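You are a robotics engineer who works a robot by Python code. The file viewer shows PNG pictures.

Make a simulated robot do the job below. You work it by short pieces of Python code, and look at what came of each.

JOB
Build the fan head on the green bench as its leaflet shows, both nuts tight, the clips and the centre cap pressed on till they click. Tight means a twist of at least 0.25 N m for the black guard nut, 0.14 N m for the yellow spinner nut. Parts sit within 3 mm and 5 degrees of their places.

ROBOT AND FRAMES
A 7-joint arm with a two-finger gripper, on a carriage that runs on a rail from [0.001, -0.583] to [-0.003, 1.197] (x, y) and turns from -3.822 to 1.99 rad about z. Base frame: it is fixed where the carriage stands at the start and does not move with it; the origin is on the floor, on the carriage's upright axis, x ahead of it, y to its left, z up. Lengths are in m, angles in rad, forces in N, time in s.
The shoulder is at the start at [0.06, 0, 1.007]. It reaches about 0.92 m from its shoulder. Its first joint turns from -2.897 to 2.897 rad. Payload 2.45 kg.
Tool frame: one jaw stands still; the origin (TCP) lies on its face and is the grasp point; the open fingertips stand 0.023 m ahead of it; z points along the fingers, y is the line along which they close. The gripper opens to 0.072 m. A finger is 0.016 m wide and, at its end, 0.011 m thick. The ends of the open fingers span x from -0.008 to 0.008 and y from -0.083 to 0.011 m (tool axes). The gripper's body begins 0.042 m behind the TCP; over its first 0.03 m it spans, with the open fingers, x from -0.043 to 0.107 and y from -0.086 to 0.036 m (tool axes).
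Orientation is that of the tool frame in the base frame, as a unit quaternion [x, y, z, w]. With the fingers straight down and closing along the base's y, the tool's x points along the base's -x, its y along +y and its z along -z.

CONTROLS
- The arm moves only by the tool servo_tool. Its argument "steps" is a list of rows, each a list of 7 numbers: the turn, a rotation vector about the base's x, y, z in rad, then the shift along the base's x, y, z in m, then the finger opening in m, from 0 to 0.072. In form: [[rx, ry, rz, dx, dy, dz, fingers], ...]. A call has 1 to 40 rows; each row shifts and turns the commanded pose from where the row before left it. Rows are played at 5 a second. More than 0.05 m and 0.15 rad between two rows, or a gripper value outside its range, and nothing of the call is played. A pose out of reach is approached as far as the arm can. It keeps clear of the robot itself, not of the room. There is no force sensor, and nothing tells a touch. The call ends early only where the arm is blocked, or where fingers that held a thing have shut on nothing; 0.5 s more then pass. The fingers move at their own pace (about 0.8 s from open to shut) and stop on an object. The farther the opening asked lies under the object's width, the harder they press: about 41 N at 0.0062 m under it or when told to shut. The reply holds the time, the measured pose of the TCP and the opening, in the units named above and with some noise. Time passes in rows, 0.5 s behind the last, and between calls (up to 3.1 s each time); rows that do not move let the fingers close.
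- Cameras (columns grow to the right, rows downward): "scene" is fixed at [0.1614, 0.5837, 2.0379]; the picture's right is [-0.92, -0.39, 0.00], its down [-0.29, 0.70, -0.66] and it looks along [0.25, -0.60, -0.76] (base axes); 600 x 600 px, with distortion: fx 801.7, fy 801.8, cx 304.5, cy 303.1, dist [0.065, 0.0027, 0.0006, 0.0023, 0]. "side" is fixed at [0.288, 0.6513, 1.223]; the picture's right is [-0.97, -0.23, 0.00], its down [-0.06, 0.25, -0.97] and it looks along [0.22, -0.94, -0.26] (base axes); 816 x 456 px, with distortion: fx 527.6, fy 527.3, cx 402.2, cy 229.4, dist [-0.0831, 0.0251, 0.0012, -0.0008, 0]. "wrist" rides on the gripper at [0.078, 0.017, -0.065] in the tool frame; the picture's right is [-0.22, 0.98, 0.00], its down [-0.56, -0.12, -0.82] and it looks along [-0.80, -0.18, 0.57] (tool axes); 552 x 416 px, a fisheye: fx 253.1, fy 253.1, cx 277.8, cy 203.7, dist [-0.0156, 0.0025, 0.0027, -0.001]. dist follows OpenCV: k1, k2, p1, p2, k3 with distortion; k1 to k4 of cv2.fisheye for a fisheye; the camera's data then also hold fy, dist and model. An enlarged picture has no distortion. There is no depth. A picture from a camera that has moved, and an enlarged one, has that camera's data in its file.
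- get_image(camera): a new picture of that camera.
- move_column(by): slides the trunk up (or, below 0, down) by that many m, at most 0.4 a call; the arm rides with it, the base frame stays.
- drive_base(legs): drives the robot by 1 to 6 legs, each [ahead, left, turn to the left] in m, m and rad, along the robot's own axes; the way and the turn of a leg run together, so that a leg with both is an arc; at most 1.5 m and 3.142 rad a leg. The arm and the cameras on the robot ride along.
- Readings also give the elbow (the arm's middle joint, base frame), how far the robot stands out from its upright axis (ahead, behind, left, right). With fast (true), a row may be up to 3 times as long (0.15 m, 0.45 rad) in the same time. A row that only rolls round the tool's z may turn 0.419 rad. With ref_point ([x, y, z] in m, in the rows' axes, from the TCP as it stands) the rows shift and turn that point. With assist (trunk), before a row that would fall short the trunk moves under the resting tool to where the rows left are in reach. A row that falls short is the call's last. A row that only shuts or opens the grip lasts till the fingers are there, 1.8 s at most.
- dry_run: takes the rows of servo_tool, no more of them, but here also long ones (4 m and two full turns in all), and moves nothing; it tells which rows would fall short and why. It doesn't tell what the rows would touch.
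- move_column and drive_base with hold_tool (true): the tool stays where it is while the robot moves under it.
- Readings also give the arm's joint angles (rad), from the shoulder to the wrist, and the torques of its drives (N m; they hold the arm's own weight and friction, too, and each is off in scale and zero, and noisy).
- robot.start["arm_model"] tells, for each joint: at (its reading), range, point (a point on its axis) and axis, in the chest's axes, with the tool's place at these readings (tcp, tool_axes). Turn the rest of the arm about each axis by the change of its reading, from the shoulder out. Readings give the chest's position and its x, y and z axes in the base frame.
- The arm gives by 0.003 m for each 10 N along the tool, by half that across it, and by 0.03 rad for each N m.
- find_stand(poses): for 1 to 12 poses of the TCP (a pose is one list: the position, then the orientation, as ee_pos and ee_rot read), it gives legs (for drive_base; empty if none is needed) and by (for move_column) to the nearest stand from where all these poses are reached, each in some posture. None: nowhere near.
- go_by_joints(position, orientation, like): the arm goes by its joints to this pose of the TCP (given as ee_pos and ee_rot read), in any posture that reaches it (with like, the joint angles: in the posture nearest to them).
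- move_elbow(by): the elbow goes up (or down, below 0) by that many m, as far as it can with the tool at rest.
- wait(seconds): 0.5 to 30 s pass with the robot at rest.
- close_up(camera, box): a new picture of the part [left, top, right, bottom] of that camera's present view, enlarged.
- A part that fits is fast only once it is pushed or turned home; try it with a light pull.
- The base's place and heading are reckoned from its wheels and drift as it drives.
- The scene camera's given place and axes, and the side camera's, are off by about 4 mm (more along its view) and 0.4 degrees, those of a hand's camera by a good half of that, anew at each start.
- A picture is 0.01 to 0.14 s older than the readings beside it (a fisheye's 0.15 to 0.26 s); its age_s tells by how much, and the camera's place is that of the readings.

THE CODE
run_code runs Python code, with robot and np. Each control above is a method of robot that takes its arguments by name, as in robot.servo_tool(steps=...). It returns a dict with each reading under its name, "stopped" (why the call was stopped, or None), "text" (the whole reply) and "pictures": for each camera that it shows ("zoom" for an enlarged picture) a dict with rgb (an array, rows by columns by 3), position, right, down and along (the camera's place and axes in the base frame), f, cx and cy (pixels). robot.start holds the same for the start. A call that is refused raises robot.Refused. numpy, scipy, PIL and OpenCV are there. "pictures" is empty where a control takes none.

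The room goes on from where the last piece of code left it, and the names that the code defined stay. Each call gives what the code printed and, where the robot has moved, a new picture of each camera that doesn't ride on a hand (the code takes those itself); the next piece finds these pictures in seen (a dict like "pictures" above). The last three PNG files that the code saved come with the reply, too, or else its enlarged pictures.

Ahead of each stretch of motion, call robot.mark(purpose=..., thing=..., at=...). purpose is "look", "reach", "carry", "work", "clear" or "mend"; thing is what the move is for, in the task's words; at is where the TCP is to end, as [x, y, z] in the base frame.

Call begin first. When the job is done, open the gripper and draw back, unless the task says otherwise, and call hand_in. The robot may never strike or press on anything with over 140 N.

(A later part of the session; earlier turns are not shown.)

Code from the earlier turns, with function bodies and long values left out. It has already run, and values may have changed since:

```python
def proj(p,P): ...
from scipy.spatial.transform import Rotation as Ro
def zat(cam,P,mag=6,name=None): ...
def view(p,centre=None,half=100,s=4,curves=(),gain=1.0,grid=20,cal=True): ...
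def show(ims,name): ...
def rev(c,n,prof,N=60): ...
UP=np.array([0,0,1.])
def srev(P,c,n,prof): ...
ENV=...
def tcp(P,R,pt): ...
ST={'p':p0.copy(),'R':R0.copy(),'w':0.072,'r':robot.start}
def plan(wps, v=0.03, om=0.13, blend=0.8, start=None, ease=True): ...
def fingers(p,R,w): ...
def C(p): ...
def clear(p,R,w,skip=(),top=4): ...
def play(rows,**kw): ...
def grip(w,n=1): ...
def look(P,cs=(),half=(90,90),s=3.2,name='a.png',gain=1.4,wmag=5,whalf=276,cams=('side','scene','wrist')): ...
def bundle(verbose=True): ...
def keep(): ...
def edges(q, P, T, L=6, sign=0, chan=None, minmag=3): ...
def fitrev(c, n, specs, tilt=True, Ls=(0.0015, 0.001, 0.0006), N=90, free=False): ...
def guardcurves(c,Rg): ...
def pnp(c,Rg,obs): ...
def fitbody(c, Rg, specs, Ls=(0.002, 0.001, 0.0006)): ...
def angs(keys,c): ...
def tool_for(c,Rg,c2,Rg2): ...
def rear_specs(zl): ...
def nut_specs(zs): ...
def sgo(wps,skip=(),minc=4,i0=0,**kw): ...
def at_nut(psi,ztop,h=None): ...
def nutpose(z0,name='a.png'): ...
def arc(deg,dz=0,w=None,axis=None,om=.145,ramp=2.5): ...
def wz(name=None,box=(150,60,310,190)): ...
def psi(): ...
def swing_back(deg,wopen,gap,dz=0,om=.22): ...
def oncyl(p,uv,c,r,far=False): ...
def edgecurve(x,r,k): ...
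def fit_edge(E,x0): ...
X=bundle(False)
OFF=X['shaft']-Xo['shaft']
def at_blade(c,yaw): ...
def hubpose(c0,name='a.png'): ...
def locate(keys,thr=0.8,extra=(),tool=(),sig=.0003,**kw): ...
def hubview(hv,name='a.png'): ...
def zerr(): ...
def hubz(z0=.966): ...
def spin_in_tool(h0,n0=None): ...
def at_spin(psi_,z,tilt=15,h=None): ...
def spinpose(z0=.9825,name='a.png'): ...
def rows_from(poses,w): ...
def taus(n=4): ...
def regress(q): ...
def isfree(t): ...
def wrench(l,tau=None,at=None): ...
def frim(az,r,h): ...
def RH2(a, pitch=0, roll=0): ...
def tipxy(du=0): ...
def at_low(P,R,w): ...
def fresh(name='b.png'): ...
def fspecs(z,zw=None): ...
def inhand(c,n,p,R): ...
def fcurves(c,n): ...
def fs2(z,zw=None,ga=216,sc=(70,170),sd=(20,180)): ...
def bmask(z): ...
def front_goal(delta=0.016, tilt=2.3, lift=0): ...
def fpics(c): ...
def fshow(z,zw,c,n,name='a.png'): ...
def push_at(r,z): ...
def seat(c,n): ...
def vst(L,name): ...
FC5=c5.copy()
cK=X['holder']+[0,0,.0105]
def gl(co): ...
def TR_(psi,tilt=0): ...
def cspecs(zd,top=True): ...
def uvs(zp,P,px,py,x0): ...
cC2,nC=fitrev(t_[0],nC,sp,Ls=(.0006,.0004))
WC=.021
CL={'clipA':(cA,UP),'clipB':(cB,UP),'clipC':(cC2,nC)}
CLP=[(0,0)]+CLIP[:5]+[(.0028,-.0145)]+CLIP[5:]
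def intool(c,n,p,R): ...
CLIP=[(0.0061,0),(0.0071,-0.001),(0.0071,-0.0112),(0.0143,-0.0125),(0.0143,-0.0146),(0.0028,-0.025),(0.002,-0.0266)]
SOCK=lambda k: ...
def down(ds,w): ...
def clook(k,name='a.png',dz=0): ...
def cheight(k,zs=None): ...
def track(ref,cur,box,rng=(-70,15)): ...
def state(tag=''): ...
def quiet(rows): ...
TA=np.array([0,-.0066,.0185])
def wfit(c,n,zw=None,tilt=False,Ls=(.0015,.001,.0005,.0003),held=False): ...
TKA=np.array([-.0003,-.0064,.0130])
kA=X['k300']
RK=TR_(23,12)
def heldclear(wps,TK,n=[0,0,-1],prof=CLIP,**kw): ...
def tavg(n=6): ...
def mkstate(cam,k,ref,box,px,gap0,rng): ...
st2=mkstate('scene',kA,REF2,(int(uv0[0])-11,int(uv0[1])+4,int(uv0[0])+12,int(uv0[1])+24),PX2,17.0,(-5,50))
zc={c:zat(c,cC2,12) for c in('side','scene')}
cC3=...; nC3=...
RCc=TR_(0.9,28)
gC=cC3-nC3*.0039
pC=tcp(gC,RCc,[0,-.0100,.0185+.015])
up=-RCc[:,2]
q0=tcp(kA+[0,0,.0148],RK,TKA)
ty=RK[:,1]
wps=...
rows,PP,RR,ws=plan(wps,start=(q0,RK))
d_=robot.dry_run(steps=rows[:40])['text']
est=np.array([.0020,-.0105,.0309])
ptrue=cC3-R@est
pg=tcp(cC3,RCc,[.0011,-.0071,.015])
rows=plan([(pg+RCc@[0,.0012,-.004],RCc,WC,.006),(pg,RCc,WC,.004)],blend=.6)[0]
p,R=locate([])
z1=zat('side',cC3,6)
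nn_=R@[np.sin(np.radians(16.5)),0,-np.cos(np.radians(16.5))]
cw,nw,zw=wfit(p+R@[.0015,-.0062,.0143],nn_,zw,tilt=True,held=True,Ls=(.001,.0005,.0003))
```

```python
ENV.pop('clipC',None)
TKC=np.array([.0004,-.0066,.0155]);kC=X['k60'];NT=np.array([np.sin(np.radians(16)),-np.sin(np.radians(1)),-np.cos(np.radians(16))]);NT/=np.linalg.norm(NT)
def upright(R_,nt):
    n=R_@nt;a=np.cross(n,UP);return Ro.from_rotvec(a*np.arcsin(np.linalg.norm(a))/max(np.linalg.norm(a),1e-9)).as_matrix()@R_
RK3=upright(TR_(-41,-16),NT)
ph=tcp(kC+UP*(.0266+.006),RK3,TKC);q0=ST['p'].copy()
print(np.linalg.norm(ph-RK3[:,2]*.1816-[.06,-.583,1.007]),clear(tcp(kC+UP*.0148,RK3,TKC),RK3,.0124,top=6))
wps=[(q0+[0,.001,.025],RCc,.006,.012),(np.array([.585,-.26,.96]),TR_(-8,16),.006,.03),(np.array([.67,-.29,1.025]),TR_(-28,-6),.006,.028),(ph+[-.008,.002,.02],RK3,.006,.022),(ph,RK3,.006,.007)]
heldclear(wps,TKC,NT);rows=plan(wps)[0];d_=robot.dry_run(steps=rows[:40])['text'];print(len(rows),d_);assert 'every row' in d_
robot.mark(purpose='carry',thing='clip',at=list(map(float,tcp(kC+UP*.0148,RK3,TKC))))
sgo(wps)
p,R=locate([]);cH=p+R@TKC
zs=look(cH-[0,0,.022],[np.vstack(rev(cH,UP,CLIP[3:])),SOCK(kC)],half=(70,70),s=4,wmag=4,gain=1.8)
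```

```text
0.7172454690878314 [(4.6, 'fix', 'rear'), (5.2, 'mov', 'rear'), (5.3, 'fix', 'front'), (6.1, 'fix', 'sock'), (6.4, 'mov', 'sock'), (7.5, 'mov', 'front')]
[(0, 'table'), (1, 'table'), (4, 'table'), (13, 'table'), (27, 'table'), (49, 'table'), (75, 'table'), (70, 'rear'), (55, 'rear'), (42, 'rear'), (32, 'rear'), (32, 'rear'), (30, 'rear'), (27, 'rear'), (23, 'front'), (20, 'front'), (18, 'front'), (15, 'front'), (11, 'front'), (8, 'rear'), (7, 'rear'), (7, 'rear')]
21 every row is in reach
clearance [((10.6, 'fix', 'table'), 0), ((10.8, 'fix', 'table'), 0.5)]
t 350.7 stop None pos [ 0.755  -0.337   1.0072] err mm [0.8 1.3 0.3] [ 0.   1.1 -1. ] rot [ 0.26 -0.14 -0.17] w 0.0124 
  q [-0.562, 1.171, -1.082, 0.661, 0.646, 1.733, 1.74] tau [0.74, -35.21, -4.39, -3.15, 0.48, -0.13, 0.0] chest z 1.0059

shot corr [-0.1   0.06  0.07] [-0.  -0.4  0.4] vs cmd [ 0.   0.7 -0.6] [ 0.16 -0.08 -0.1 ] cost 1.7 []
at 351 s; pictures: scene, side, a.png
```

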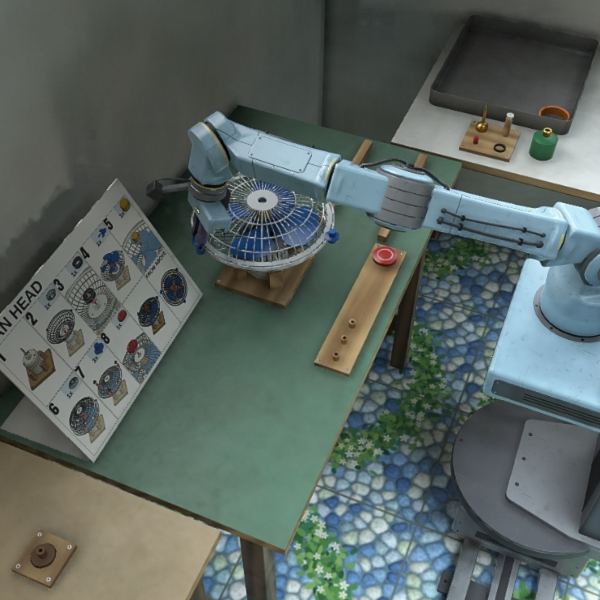

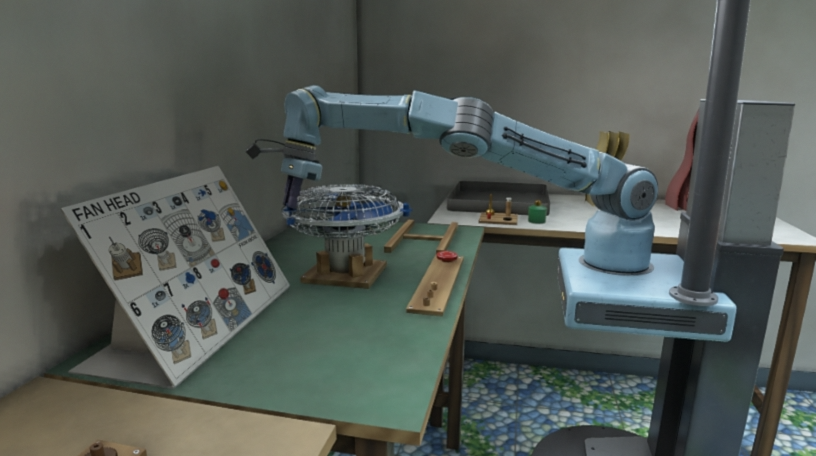

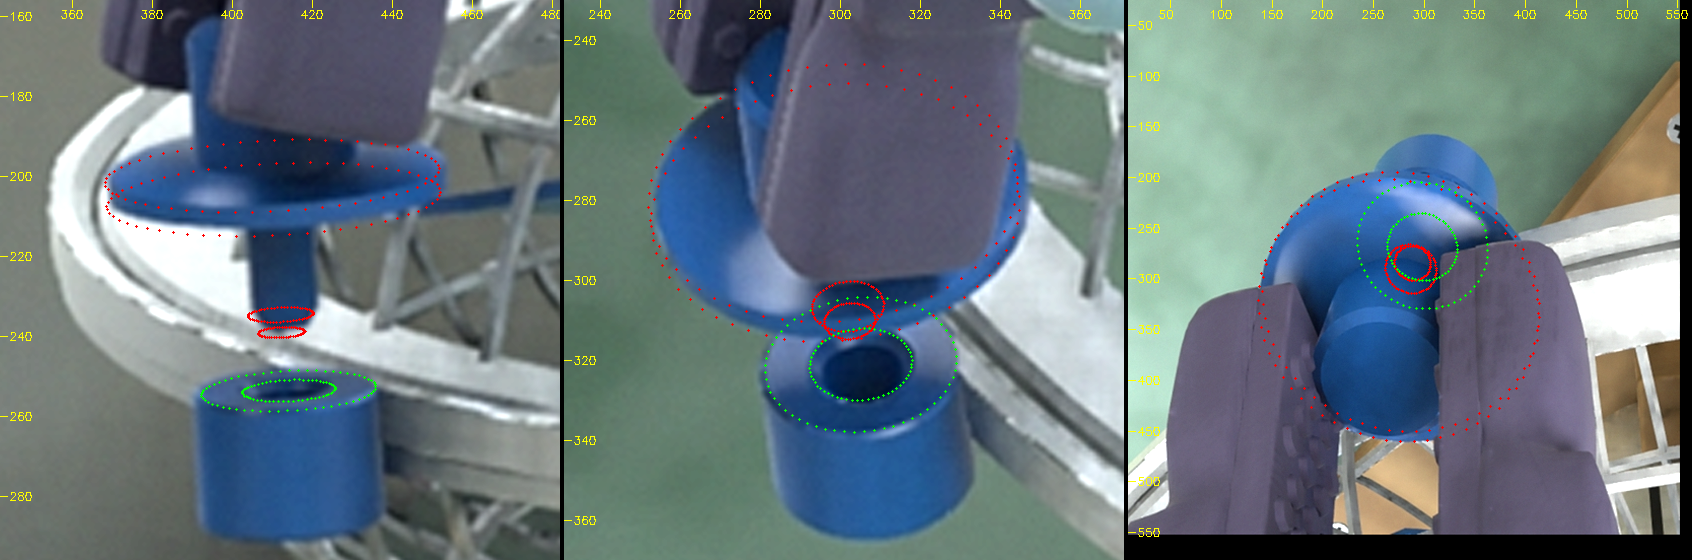

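```python
sc,sd,zw=zs['scene'],zs['side'],zs['wrist']
cf,nf=fitrev(cH+[-.0003,0,.0008],UP,[(sd,.0143,-.0146,'near'),(sc,.0143,-.0146,'near'),(sc,.0143,-.0125,(-25,25)),(sc,.0143,-.0125,(212,235)),(sd,.0143,-.0125,(-25,20)),(sd,.0143,-.0125,(210,240)),(sd,.002,-.0266,'near'),(sd,.0028,-.025,(15,35)),(sd,.0028,-.025,(195,215))],tilt=True,Ls=(.0008,.0005),N=180)
kf,_=fitrev(kC,UP,[(sd,.0078,-.0118,'near'),(sc,.0078,-.0118,'near'),(sc,.004,0,'near'),(sc,.0078,-.0003,(200,260)),(sc,.0078,-.0003,(-20,30))],tilt=False,Ls=(.0008,.0005),N=180)
print('pin-socket',(cf-nf*.0266-kC)*1000,(cf-nf*.0266-kf)*1000);intool(cf,nf,p,R)
cw,nw,_=wfit(cH,UP,zw,tilt=True,held=True,Ls=(.001,.0005,.0003));intool(cw,nw,p,R)
show([view(zs[c],cf-[0,0,.024],(55,55),5,[np.vstack(rev(cf,nf,CLIP[3:])),np.vstack(rev(kf,UP,[(.0078,-.0118),(.004,0)]))],gain=1.5) for c in('side','scene')],'a.png')
```

```text
fit [ 0.7521 -0.3293  0.9937] tilt deg [-0.48  0.12] dr -0.0 median res mm 0.094 n 359
fit [ 0.7527 -0.33    0.961 ] tilt deg [ 0. -0.] dr -0.0 median res mm 0.091 n 322
pin-socket [-0.55726044  0.76015215  6.182949  ] [-0.41728589  0.69559644  6.0286108 ]
in tool mm [ 0.2 -7.3 14.6] axis deg [15.9 -1.5]
fit [ 0.7529 -0.3295  0.9933] tilt deg [ 2.2  -2.32] dr -0.0 median res mm 0.052 n 205
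in tool mm [ 0.4 -6.5 15.1] axis deg [15.9  2.1]
at 351 s; pictures: a.png
```

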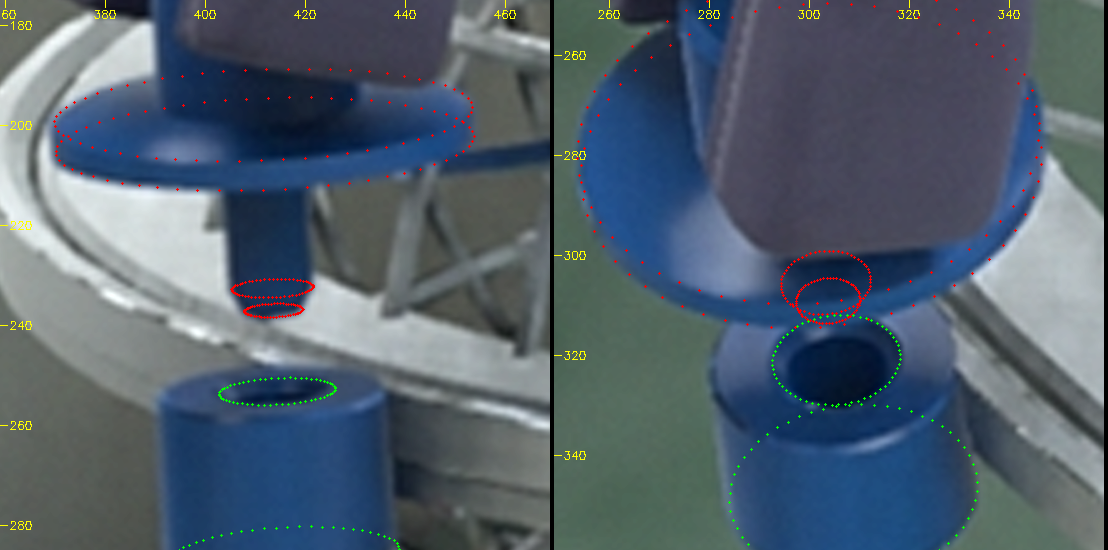

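```python
REF3=zat('side',kC,6);uv0=proj(C(REF3),cf-[0,0,.0146])[0];PX3=(proj(C(REF3),kC+[0,0,.011])-proj(C(REF3),kC+[0,0,.010]))[0]
st3=mkstate('side',kC,REF3,(int(uv0[0])-30,int(uv0[1])-9,int(uv0[0])+10,int(uv0[1])+7),PX3,18.05,(-5,65));st3('hover',0)
robot.mark(purpose='work',thing='clip',at=list(map(float,p+[.0003,-.0007,-.0178])))
quiet([[0,0,0,.0003,-.0007,-.0015,.006]]+down([2.5,3,3,2.5,2],.006));g,f,_=st3('in',0);zin=ST['p'][2]*1000-g
assert f>-5 and g<5.5
quiet(down([1.5,2,2,2,2,1],.006));st3('pressed',0)
zs=clook(kC);cheight(kC,zs)
```

```text
hover cmd 1008.1 gap 18.06 cmd-gap 990.09 dx 0.00 (1.00) F [ 1.6  0.2 -0.7] tau [  0.74 -35.21  -4.39  -3.15] chest 1.0059
in cmd 993.6 gap 3.13 cmd-gap 990.52 dx -0.28 (0.97) F [-0.7  0.5 -0.2] tau [ -0.05 -36.1   -4.63  -3.  ] chest 1.0059
pressed cmd 983.1 gap 0.29 cmd-gap 982.86 dx -0.45 (0.98) F [ -0.2   1.1 -15.2] tau [ -0.04 -22.79  -2.79  -1.01] chest 1.0067
flange 0.18 socket -0.09 mm
at 354 s; pictures: scene, side, a.png
```

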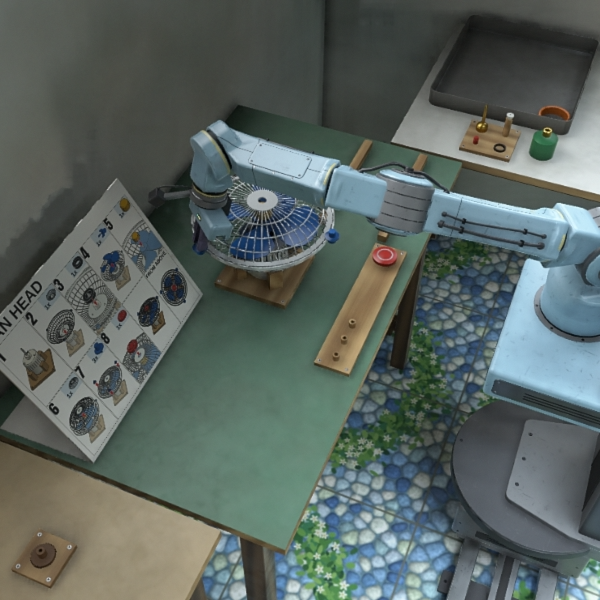

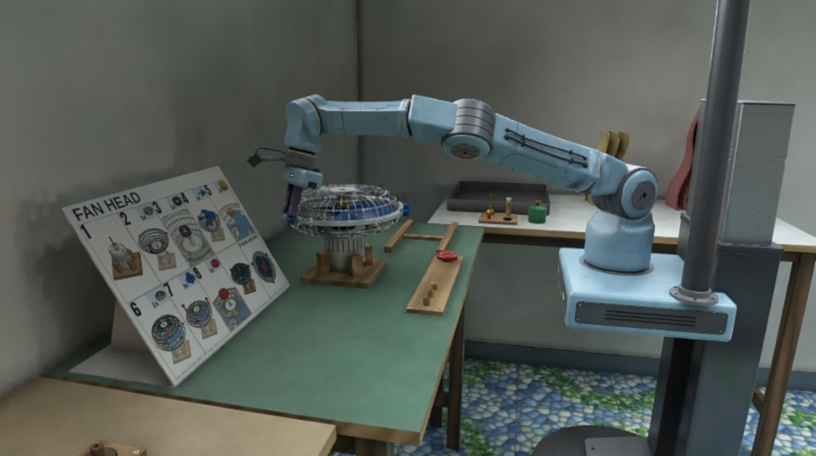

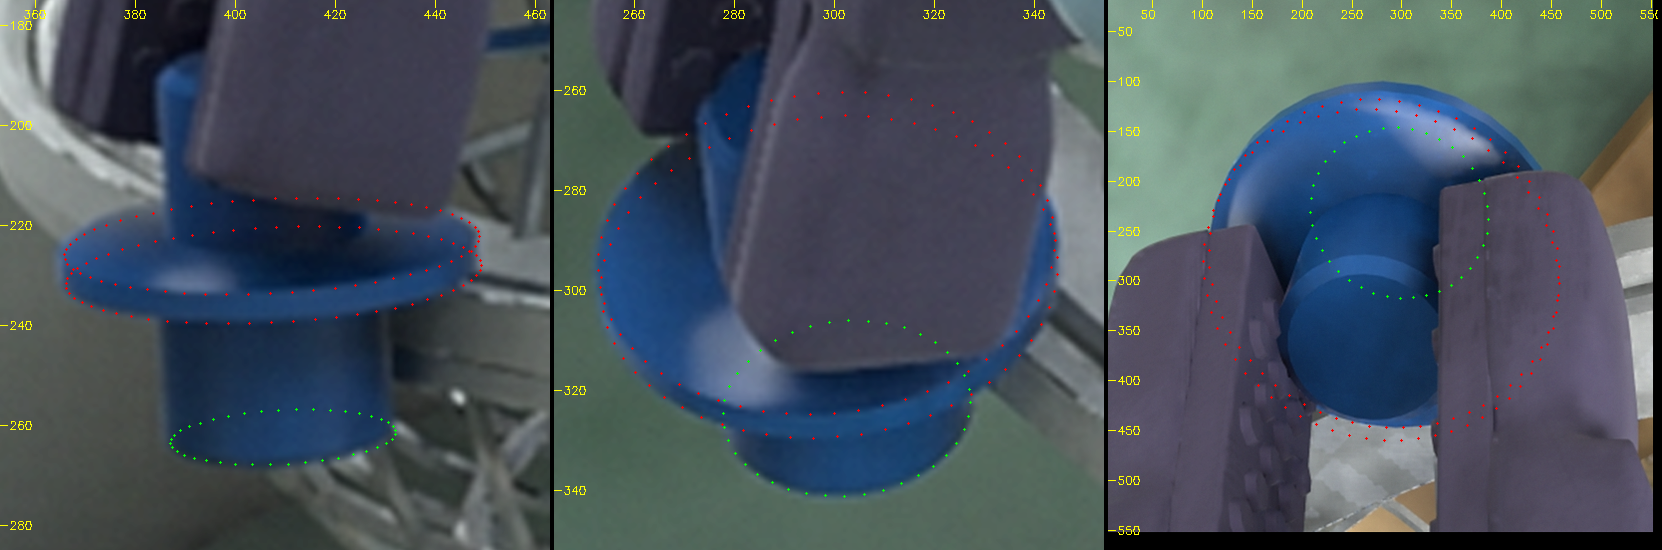

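```python
quiet(down([-2,-3,-2.7,-1.3,-.7],.006));st3('pull',2)
zk={c:zat(c,cK-[0,0,.005],8) for c in('side','scene')}
CAP=[(0.0168,0),(0.0257,-0.0025),(0.0257,-0.0105)]
def capspecs(zd): return [s for z in zd.values() for s in((z,.0257,-.0025,'far'),(z,.0257,-.0105,'near'),(z,.0257,-.0025,'near'),(z,.0168,0,'all'))]
cK2,nK=fitrev(cK,UP,capspecs(zk),Ls=(.001,.0005),N=120)
zh={c:zat(c,FC5,12) for c in('side','scene')}
hb,hn=fitrev(FC5,UP,[(z,.03,0,'far') for z in zh.values()]+[(z,.03,0,'near') for z in zh.values()],Ls=(.0008,.0005),N=180,tilt=False)
show([view(zk[c],cK2-[0,0,.005],(120,110),2,[np.vstack(rev(cK2,nK,CAP))],grid=50) for c in zk]+[view(zh[c],hb,(220,200),1.1,[np.vstack(rev(hb,UP,[(.03,0),(.0085,0),(.007,0)]))],grid=50) for c in zh],'a.png')
```

```text
pull cmd 992.8 gap 0.28 cmd-gap 992.57 dx -0.64 (0.98) F [ 1.5 -0.   5.6] tau [  0.95 -40.24  -5.6   -4.31] chest 1.0070
fit [ 0.4594 -0.5799  0.828 ] tilt deg [ 0.02 -0.23] dr 0.15 median res mm 0.084 n 592
fit [ 0.6802 -0.4557  1.0027] tilt deg [-0. -0.] dr -0.0 median res mm 0.101 n 353
at 356 s; pictures: scene, side, a.png
```

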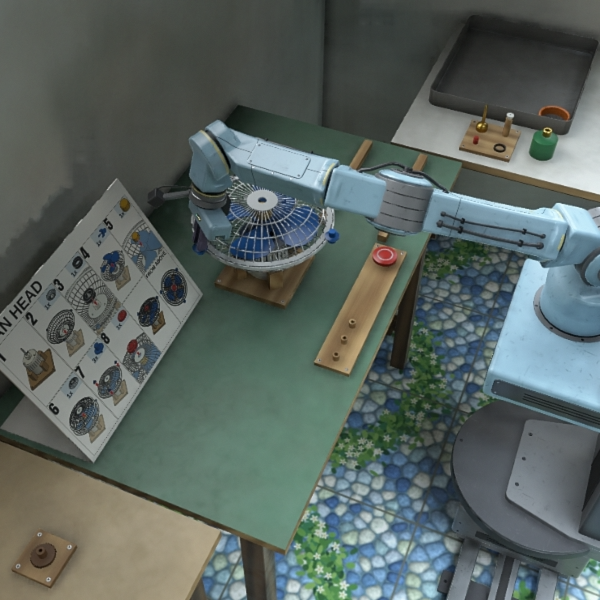

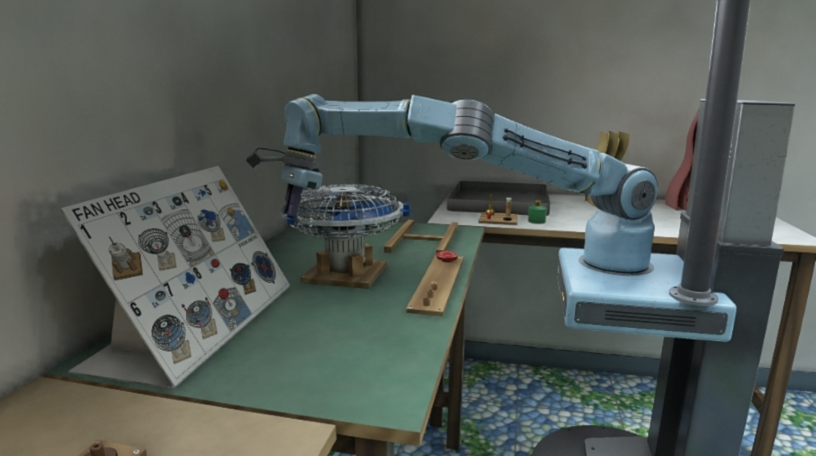

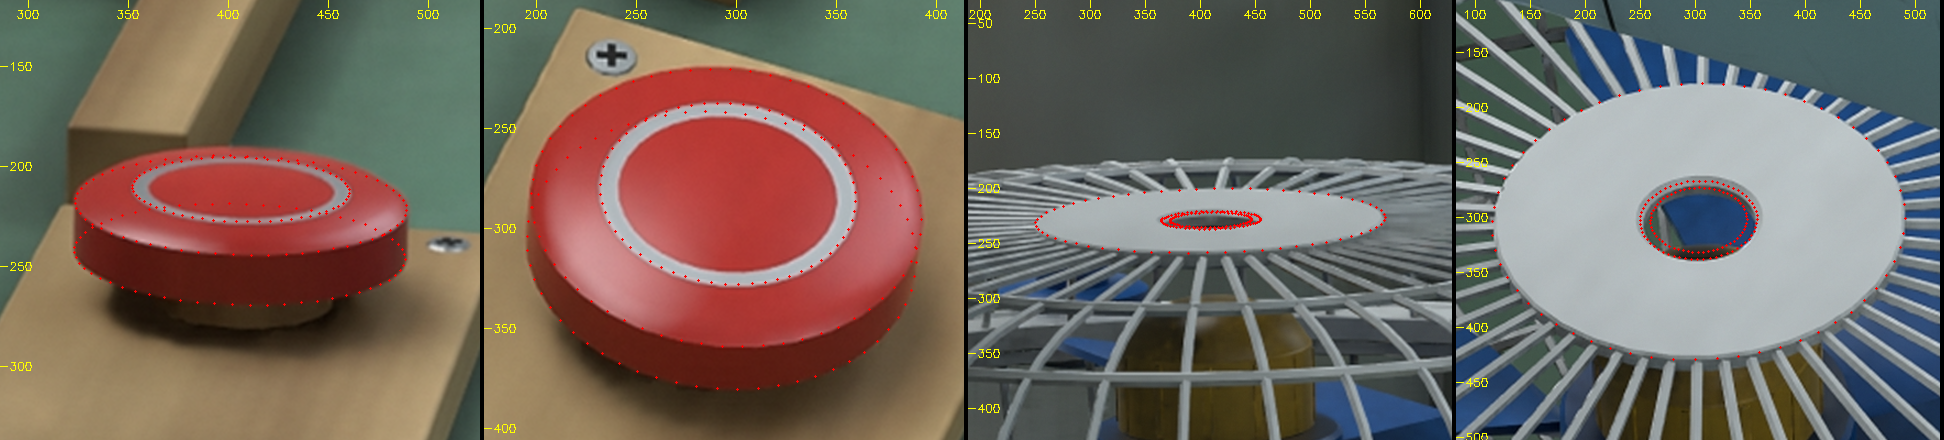

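```python
hb,hn=fitrev(FC5,UP,[(z,.03,0,'far') for z in zh.values()]+[(z,.009,0,'all') for z in zh.values()],Ls=(.0006,.0004),N=180,tilt=False)
CL['clip3']=(kC+[0,0,.0148],UP);ENV['clip3']=lambda P:srev(P+OFF,*CL['clip3'],CLP)
ENV['cap']=lambda P:srev(P+OFF,cK2,UP,[(0,0)]+CAP)
RKp=TR_(22);WK=.062
pK=tcp(cK2,RKp,[0,-.030,.028])
q0=tcp(kC+[0,0,.0148],RK3,TKC);ty=RK3[:,1];ty=ty*[1,1,0];print((q0-ST['p'])*1000)
wps=[(q0+ty*.0028+[0,0,.0005],RK3,WC,.002),(q0+ty*.003+[0,0,.024],RK3,WC,.01),(q0+[-.03,-.01,.058],RK3,WC,.024),(np.array([.525,-.53,1.04]),TR_(16,-2),WK,.032),(pK+[0,0,.11],RKp,WK,.03),(pK+[0,0,.02],RKp,WK,.026),(pK,RKp,WK,.01)]
rows,PP,RR,ws=plan(wps,start=(q0,RK3));print([clear(PP[i],RR[i],ws[i],(),1)[0] for i in range(0,len(PP))])
d_=robot.dry_run(steps=rows[:40])['text'];print(len(rows),d_);assert 'every row' in d_
assert min(clear(PP[i],RR[i],ws[i],('cap',),1)[0][0] for i in range(6,len(PP)))>9
robot.mark(purpose='clear',thing='clip',at=list(map(float,wps[1][0])))
quiet([[0,0,0,0,0,-.0025,.006],[0,0,0,0,0,0,WC]]);ST['p']=q0.copy()
robot.mark(purpose='reach',thing='centre cap',at=list(map(float,tcp(cK2,RKp,[0,-.0257,.015]))))
sgo(wps,skip=('clip3',),minc=2)
p,R=locate([]);intool(cK2,UP,p,R)
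zs=look(cK2,fingers(p,R,WK)+[np.vstack(rev(cK2,UP,CAP))],half=(130,100),s=2.4,wmag=2.4)
```

```text
fit [ 0.6804 -0.4558  1.0029] tilt deg [-0. -0.] dr 0.0 median res mm 0.103 n 539
[-0.3  0.7 -2.5]
[(0.0, 'fix', 'clip3'), (0.0, 'fix', 'clip3'), (0.1, 'fix', 'clip3'), (1.2, 'fix', 'clip3'), (2.1, 'fix', 'clip3'), (8.2, 'fix', 'clip3'), (17.9, 'fix', 'front'), (22.2, 'fix', 'front'), (23.8, 'fix', 'front'), (23.0, 'fix', 'front'), (20.3, 'fix', 'front'), (19.1, 'fix', 'front'), (18.4, 'fix', 'front'), (18.2, 'fix', 'front'), (21.4, 'fix', 'front'), (29.7, 'fix', 'front'), (42.8, 'fix', 'front'), (48.2, 'fix', 'rear'), (49.2, 'fix', 'rear'), (60.0, 'fix', 'rear'), (52.2, 'cam', 'clip1'), (40.2, 'cam', 'clip1'), (35.9, 'cam', 'clip1'), (31.6, 'fix', 'cap'), (18.5, 'fix', 'cap'), (11.3, 'fix', 'cap'), (8.9, 'fix', 'cap'), (8.7, 'fix', 'cap')]
27 every row is in reach
clearance [((4.6, 'fix', 'rear'), 0), ((4.7, 'fix', 'rear'), 0.5)]
t 362.3 stop None pos [ 0.4885 -0.5671  0.8547] err mm [ 0.5  0.8 -0.8] [ 1.3  1.6 -1.3] rot [ 0.09 -0.11 -0.39] w 0.062 
  q [-0.607, 0.757, -0.775, 2.129, 0.744, 0.745, 0.166] tau [0.57, -22.38, -3.79, -2.19, -0.06, -0.12, -0.09] chest z 1.0059

shot corr [-0.04  0.05  0.15] [-0.5 -0.6  0.5] vs cmd [ 0.8  1.  -0.8] [ 0.06 -0.07 -0.24] cost 3.3 []
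in tool mm [ -0.7 -31.1  27.2] axis deg [0.  0.1]
at 362 s; pictures: scene, side, a.png
```

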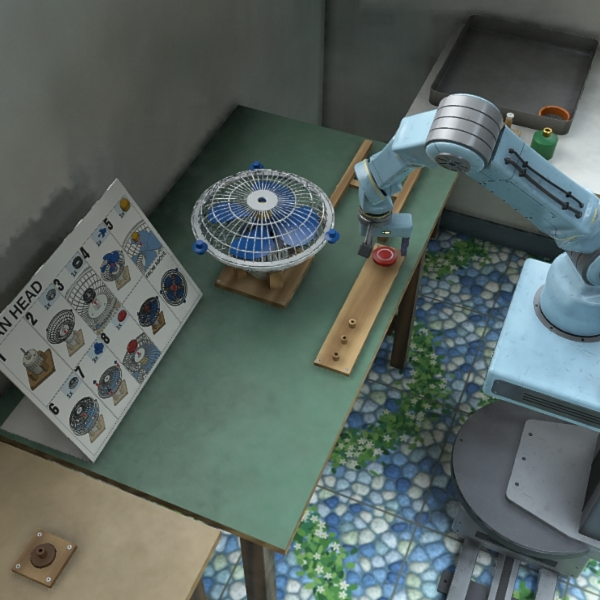

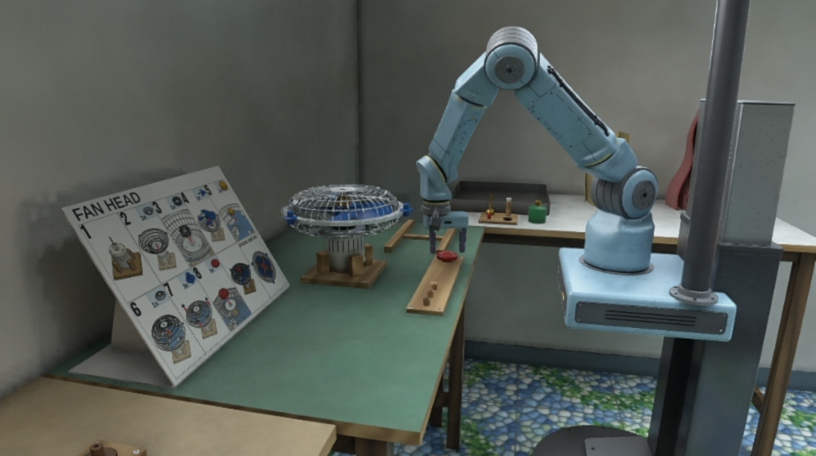

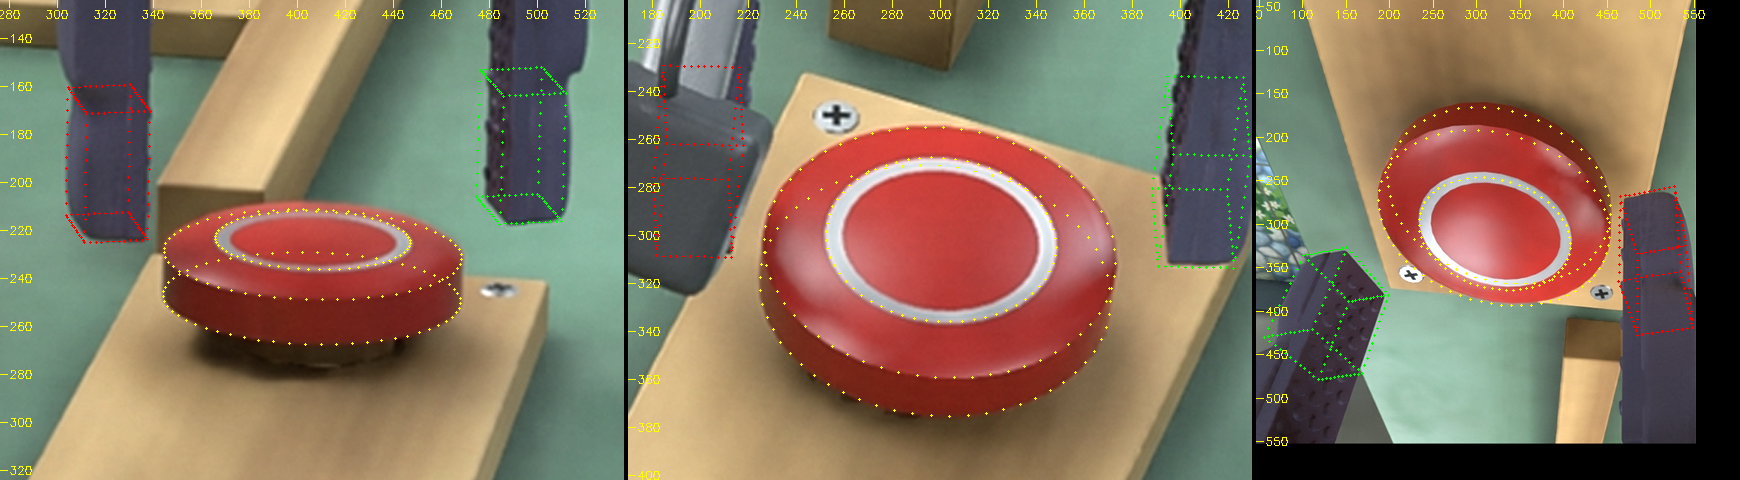

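```python
est=np.array([-.0005,-.0306,.0276]);ST['p']=cK2-R@est;ST['R']=R.copy()
TKK=np.array([0,-.0255,.0148]);pg=tcp(cK2,RKp,[0,-.0258,.0148]);WG=.044
rows=plan([(pg+RKp@[0,.002,-.003],RKp,WK,.006),(pg,RKp,WK,.004)],blend=.6)[0]
play(rows+grip(WG,1));assert .048<ST['r']['grip_width']<.054
ENV.pop('cap')
ph=tcp(hb+UP*.0235,RKp,TKK);q0=ST['p'].copy()
wps=[(q0+[0,0,.02],RKp,WG,.008),(q0+[0.004,0,.16],RKp,WG,.03),(np.array([.545,-.535,1.055]),RKp,WG,.03),(ph+[-.012,-.006,.017],RKp,WG,.028),(ph,RKp,WG,.007)]
heldclear(wps,TKK,prof=CAP+[(.008,-.0175)]);rows=plan(wps)[0];d_=robot.dry_run(steps=rows[:40])['text'];print(len(rows),d_);assert 'every row' in d_
robot.mark(purpose='carry',thing='centre cap',at=list(map(float,tcp(hb+UP*.0105,RKp,TKK))))
sgo(wps)
p,R=locate([]);cH=p+R@TKK
zs=look(cH-[0,0,.014],[np.vstack(rev(cH,UP,CAP)),np.vstack(rev(hb,UP,[(.009,0),(.03,0)]))],half=(110,80),s=3,wmag=2.4)
```

```text
t 364.7 stop None pos [ 0.4824 -0.5695  0.8424] err mm [ 0.7  1.1 -0.8] [-0.9  0.7 -0.4] rot [ 0.1  -0.09  0.16] w 0.0497 
  q [-0.581, 0.77, -0.742, 2.147, 0.791, 0.705, 0.127] tau [0.21, -23.27, -4.17, -2.22, 0.05, -0.09, 0.05] chest z 1.0059
[(0, 'board'), (0, 'board'), (2, 'board'), (8, 'board'), (17, 'board'), (33, 'board'), (59, 'board'), (88, 'board'), (85, 'rear'), (81, 'rear'), (73, 'rear'), (65, 'rear'), (61, 'front'), (50, 'front'), (38, 'front'), (29, 'front'), (25, 'front'), (23, 'front'), (23, 'front'), (21, 'front'), (16, 'front'), (11, 'front'), (8, 'front'), (6, 'front'), (6, 'front')]
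24 every row is in reach
clearance [((9.4, 'fix', 'board'), 0), ((9.5, 'fix', 'board'), 0.5)]
t 369.7 stop None pos [ 0.704  -0.4466  1.0402] err mm [ 0.6  0.5 -0.9] [-0.1 -0.3 -1. ] rot [-0.07  0.1   0.11] w 0.0497 
  q [-0.511, 0.962, -0.834, 0.901, 0.091, 1.806, 0.513] tau [0.4, -32.78, -4.64, -4.99, -0.09, 0.0, 0.02] chest z 1.0054

shot corr [ 0.03 -0.04 -0.04] [0.  0.1 0.4] vs cmd [-0.1 -0.2 -0.6] [-0.04  0.06  0.06] cost 0.6 []
at 370 s; pictures: scene, side, a.png
```

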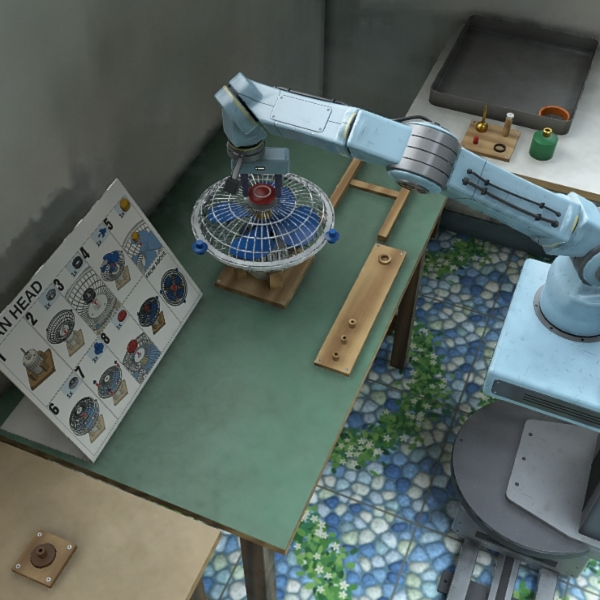

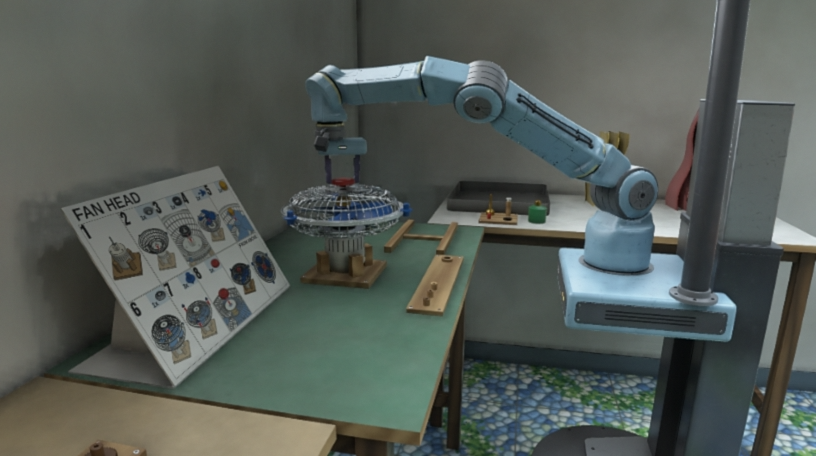

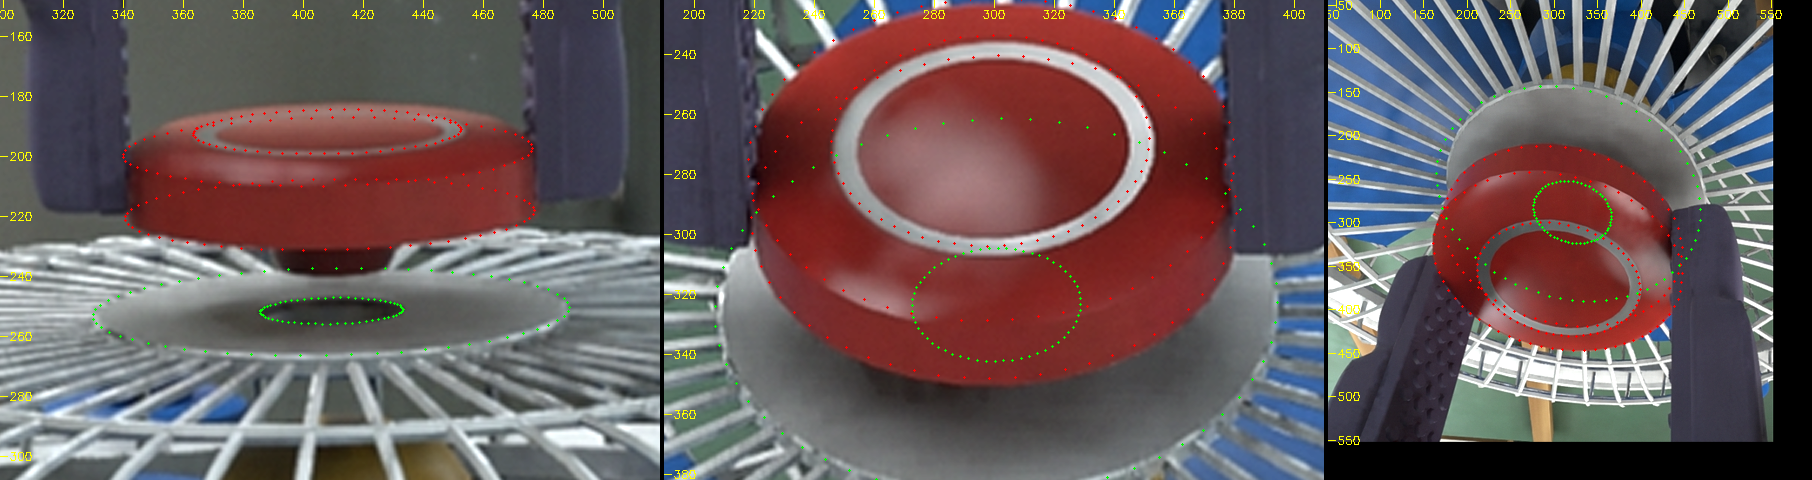

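```python
zk={c:zs[c] for c in('side','scene')}
cf,nf=fitrev(cH+[-.0006,.0012,0],UP,capspecs(zk),Ls=(.001,.0005),N=120);print('cap-hub',(cf-hb)*1000,'stem tip',(cf-nf*.0175-hb)*1000);intool(cf,nf,p,R)
zw=zs['wrist']
cw,nw=fitrev(cH,UP,[(zw,.0257,-.0105,(60,175)),(zw,.0168,0,'all'),(zw,.0257,-.0025,(250,350))],Ls=(.0012,.0006),N=180)
hw,_=fitrev(hb,UP,[(zw,.03,-.0005,(30,170))],Ls=(.002,.001),N=180,tilt=False);print('wrist',(cw-hw)*1000)
show([view(zk[c],cf-[0,0,.014],(110,90),3.2,[np.vstack(rev(cf,nf,CAP+[(.007,-.0175)])),np.vstack(rev(hb,UP,[(.009,0),(.03,0)]))],gain=1.5) for c in zk],'a.png')
```

```text
fit [ 0.6794 -0.4547  1.0262] tilt deg [0.07 0.15] dr 0.0 median res mm 0.155 n 567
cap-hub [-1.06526814  1.10882621 23.32956785] stem tip [-1.08684786  1.06365265  5.82963946]
in tool mm [  1.6 -25.9  14.4] axis deg [0.1 0.1]
fit [ 0.6805 -0.4553  1.026 ] tilt deg [0.04 0.6 ] dr 0.0 median res mm 0.046 n 292
fit [ 0.6814 -0.4572  0.9997] tilt deg [0. 0.] dr -0.0 median res mm 0.12 n 77
wrist [-0.90274386  1.94345978 26.29796861]
at 370 s; pictures: a.png
```

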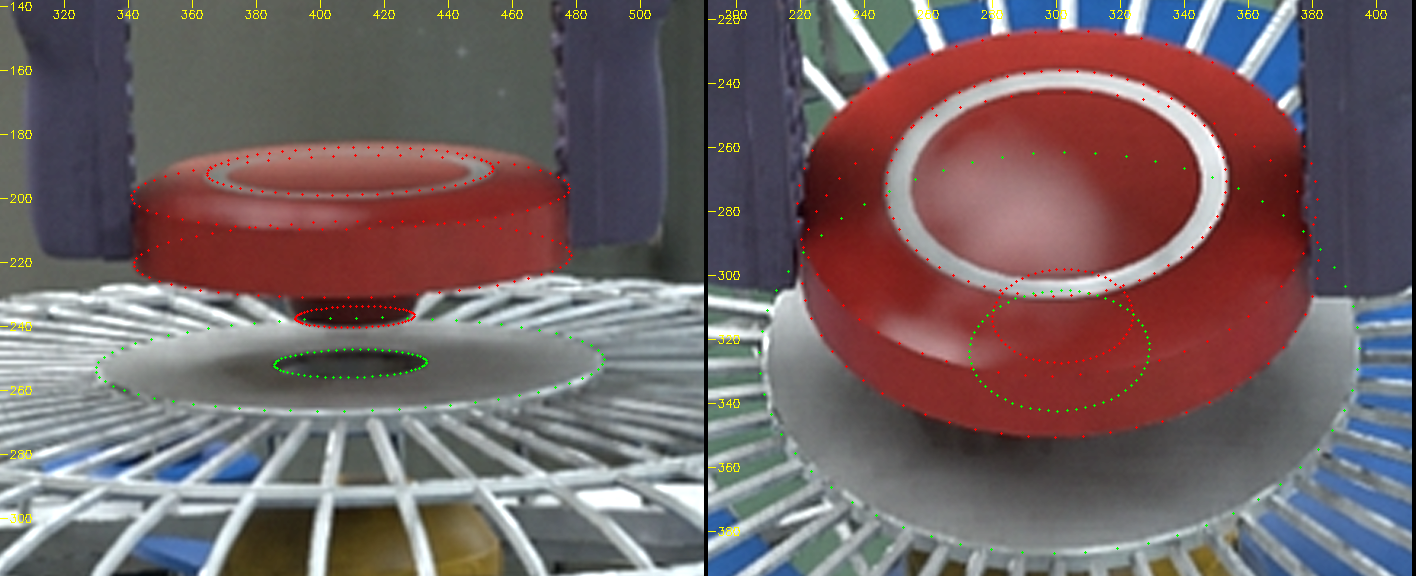

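```python
REF4=zat('side',hb,6);uv0=proj(C(REF4),cf)[0];PX4=(proj(C(REF4),hb+[0,0,.016])-proj(C(REF4),hb+[0,0,.015]))[0]
st4=mkstate('side',hb,REF4,(int(uv0[0])-52,int(uv0[1])-3,int(uv0[0])+52,int(uv0[1])+24),PX4,12.83,(-5,50));st4('hover',0)
TKK=R.T@(cf-p)
robot.mark(purpose='work',thing='centre cap',at=list(map(float,p+[.0009,-.001,-.0128])))
quiet([[0,0,0,.0009,-.0010,-.0015,WG]]+down([2,2,2,1.5],WG));g,f,_=st4('in',0)
assert f>-4 and g<5.5
quiet(down([1.5,2,2,2,2,1.5],WG));st4('pressed',0)
zs=look(hb+[0,0,.003],[np.vstack(rev(hb+[0,0,.0105],UP,CAP)),np.vstack(rev(hb,UP,[(.03,0)]))],half=(110,80),s=3,wmag=2.4)
```

```text
hover cmd 1041.2 gap 12.83 cmd-gap 1028.36 dx 0.00 (1.00) F [-0.1  0.1  1.1] tau [  0.4  -32.78  -4.64  -4.99] chest 1.0054
in cmd 1032.2 gap 4.55 cmd-gap 1027.64 dx -0.68 (0.97) F [ 0.9 -0.3  0.5] tau [  1.01 -33.06  -4.28  -4.66] chest 1.0055
pressed cmd 1021.2 gap 0.19 cmd-gap 1021.00 dx -0.13 (0.98) F [  0.7   1.3 -14.1] tau [  0.08 -20.9   -2.36  -1.43] chest 1.0056
at 372 s; pictures: scene, side, a.png
```

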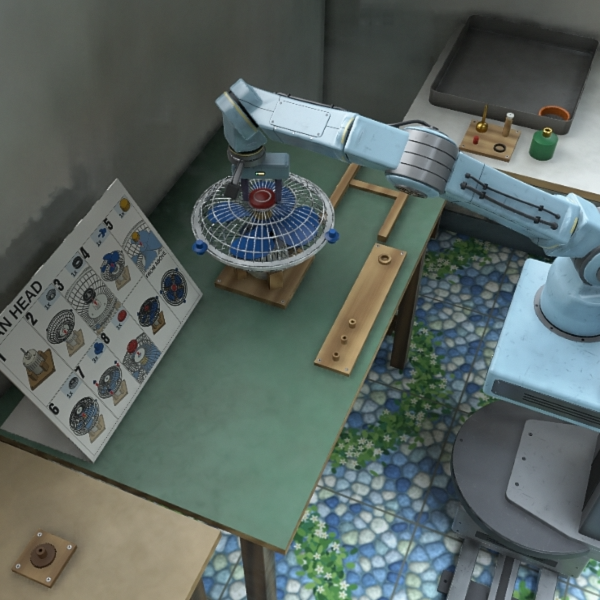

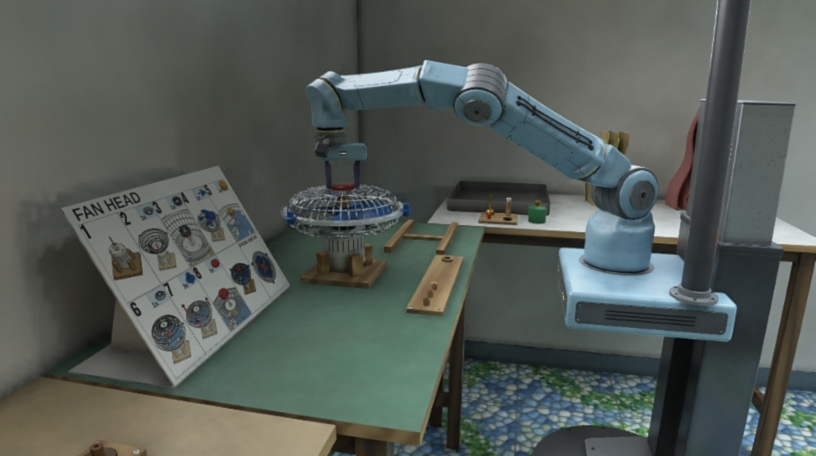

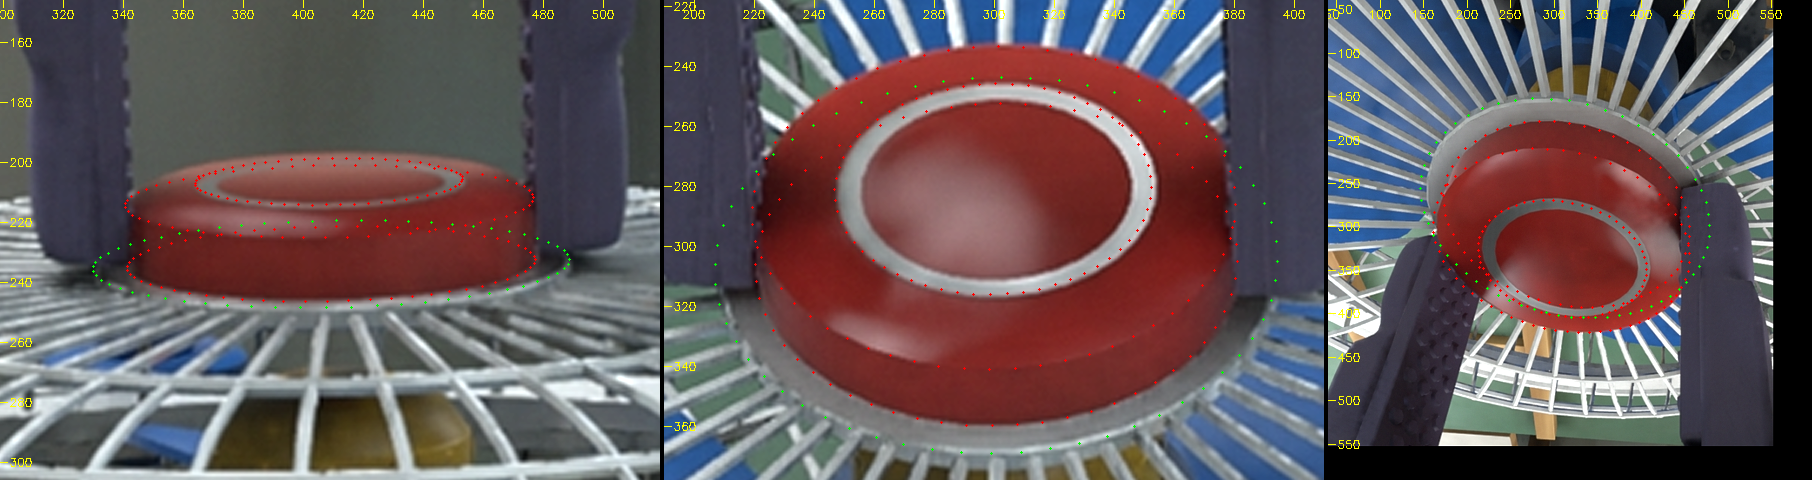

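```python
quiet(down([-2,-2.6,-2.4,-1.2,-.6],WG));st4('pull',2)
zs=look(hb+[0,0,.003],[np.vstack(rev(hb+[0,0,.0105],UP,CAP)),np.vstack(rev(hb,UP,[(.03,0)]))],half=(110,80),s=3,cams=('side','scene'))
```

```text
pull cmd 1030.0 gap 0.70 cmd-gap 1029.29 dx -0.95 (0.97) F [-1.5 -0.2  3.3] tau [  0.45 -34.73  -5.13  -5.09] chest 1.0054
at 375 s; pictures: scene, side, a.png
```

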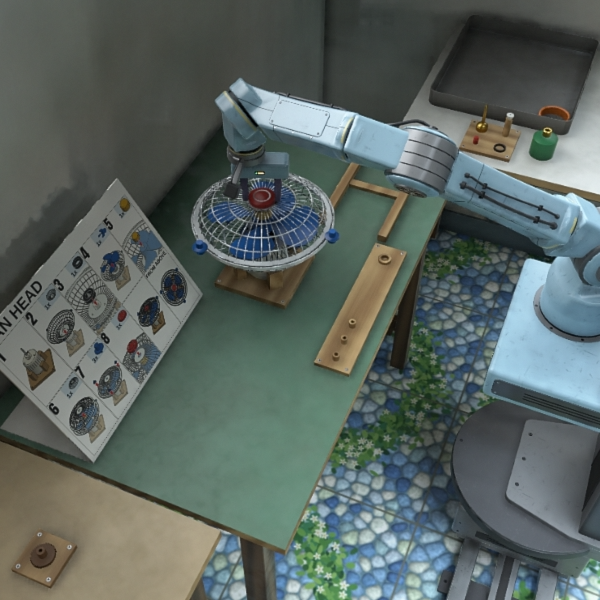

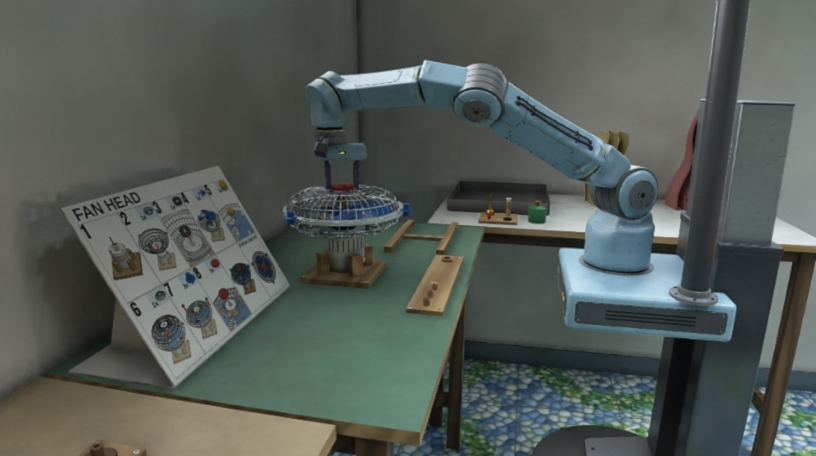

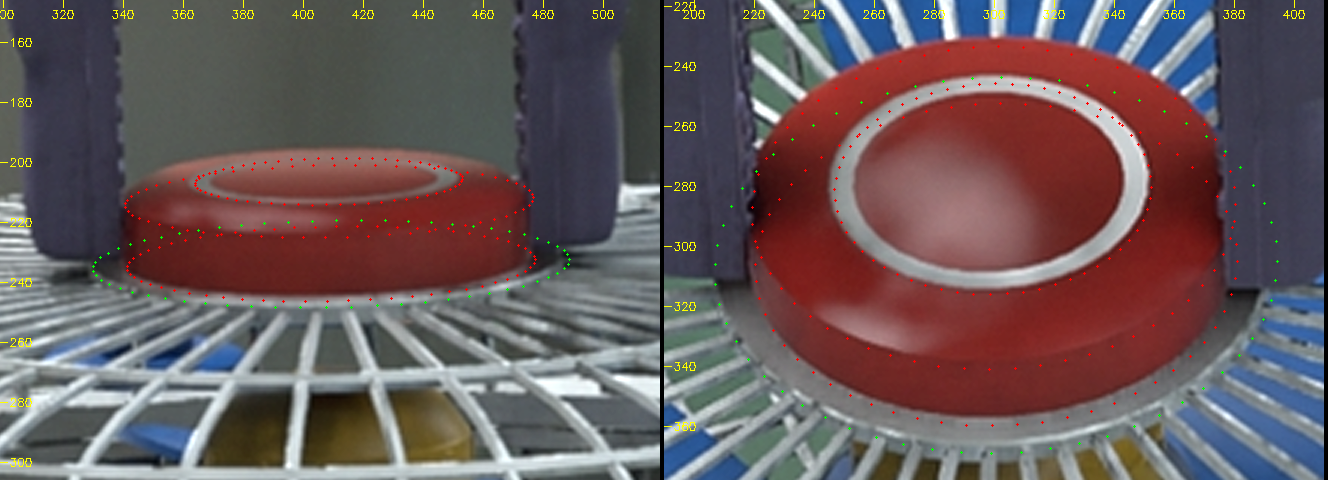

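```python
def guardshift():
    z=zat('side',hb,6);o=[]
    for bx in ((350,250,470,270),(250,240,330,270),(490,240,570,270)):
        dx,dy,m=track(REF4,z,bx,(-6,6));o.append((round(dx/2.7,2),round(dy/PX4[1],2),round(float(m),2)))
    print('guard wires dx,dz',o);return z
z=guardshift();st4('',0)
print('motor ref',track(REF4,z,(330,400,480,445),(-5,5)))
show([view(REF4,hb,(200,120),2,gain=1.3),view(z,hb,(200,120),2,gain=1.3)],'a.png')
```

```text
guard wires dx,dz [(np.float64(-0.78), np.float64(0.52), 0.88), (np.float64(-1.29), np.float64(0.48), 0.8), (np.float64(-0.47), np.float64(0.39), 0.81)]
 cmd 1030.0 gap 0.72 cmd-gap 1029.27 dx -0.91 (0.97) F [-2.  -0.1  3.6] tau [  0.39 -34.65  -4.85  -5.18] chest 1.0054
motor ref (np.float64(-2.328823149204254), np.float64(-0.9615840539336205), np.float32(0.9191697))
at 375 s; pictures: a.png
```

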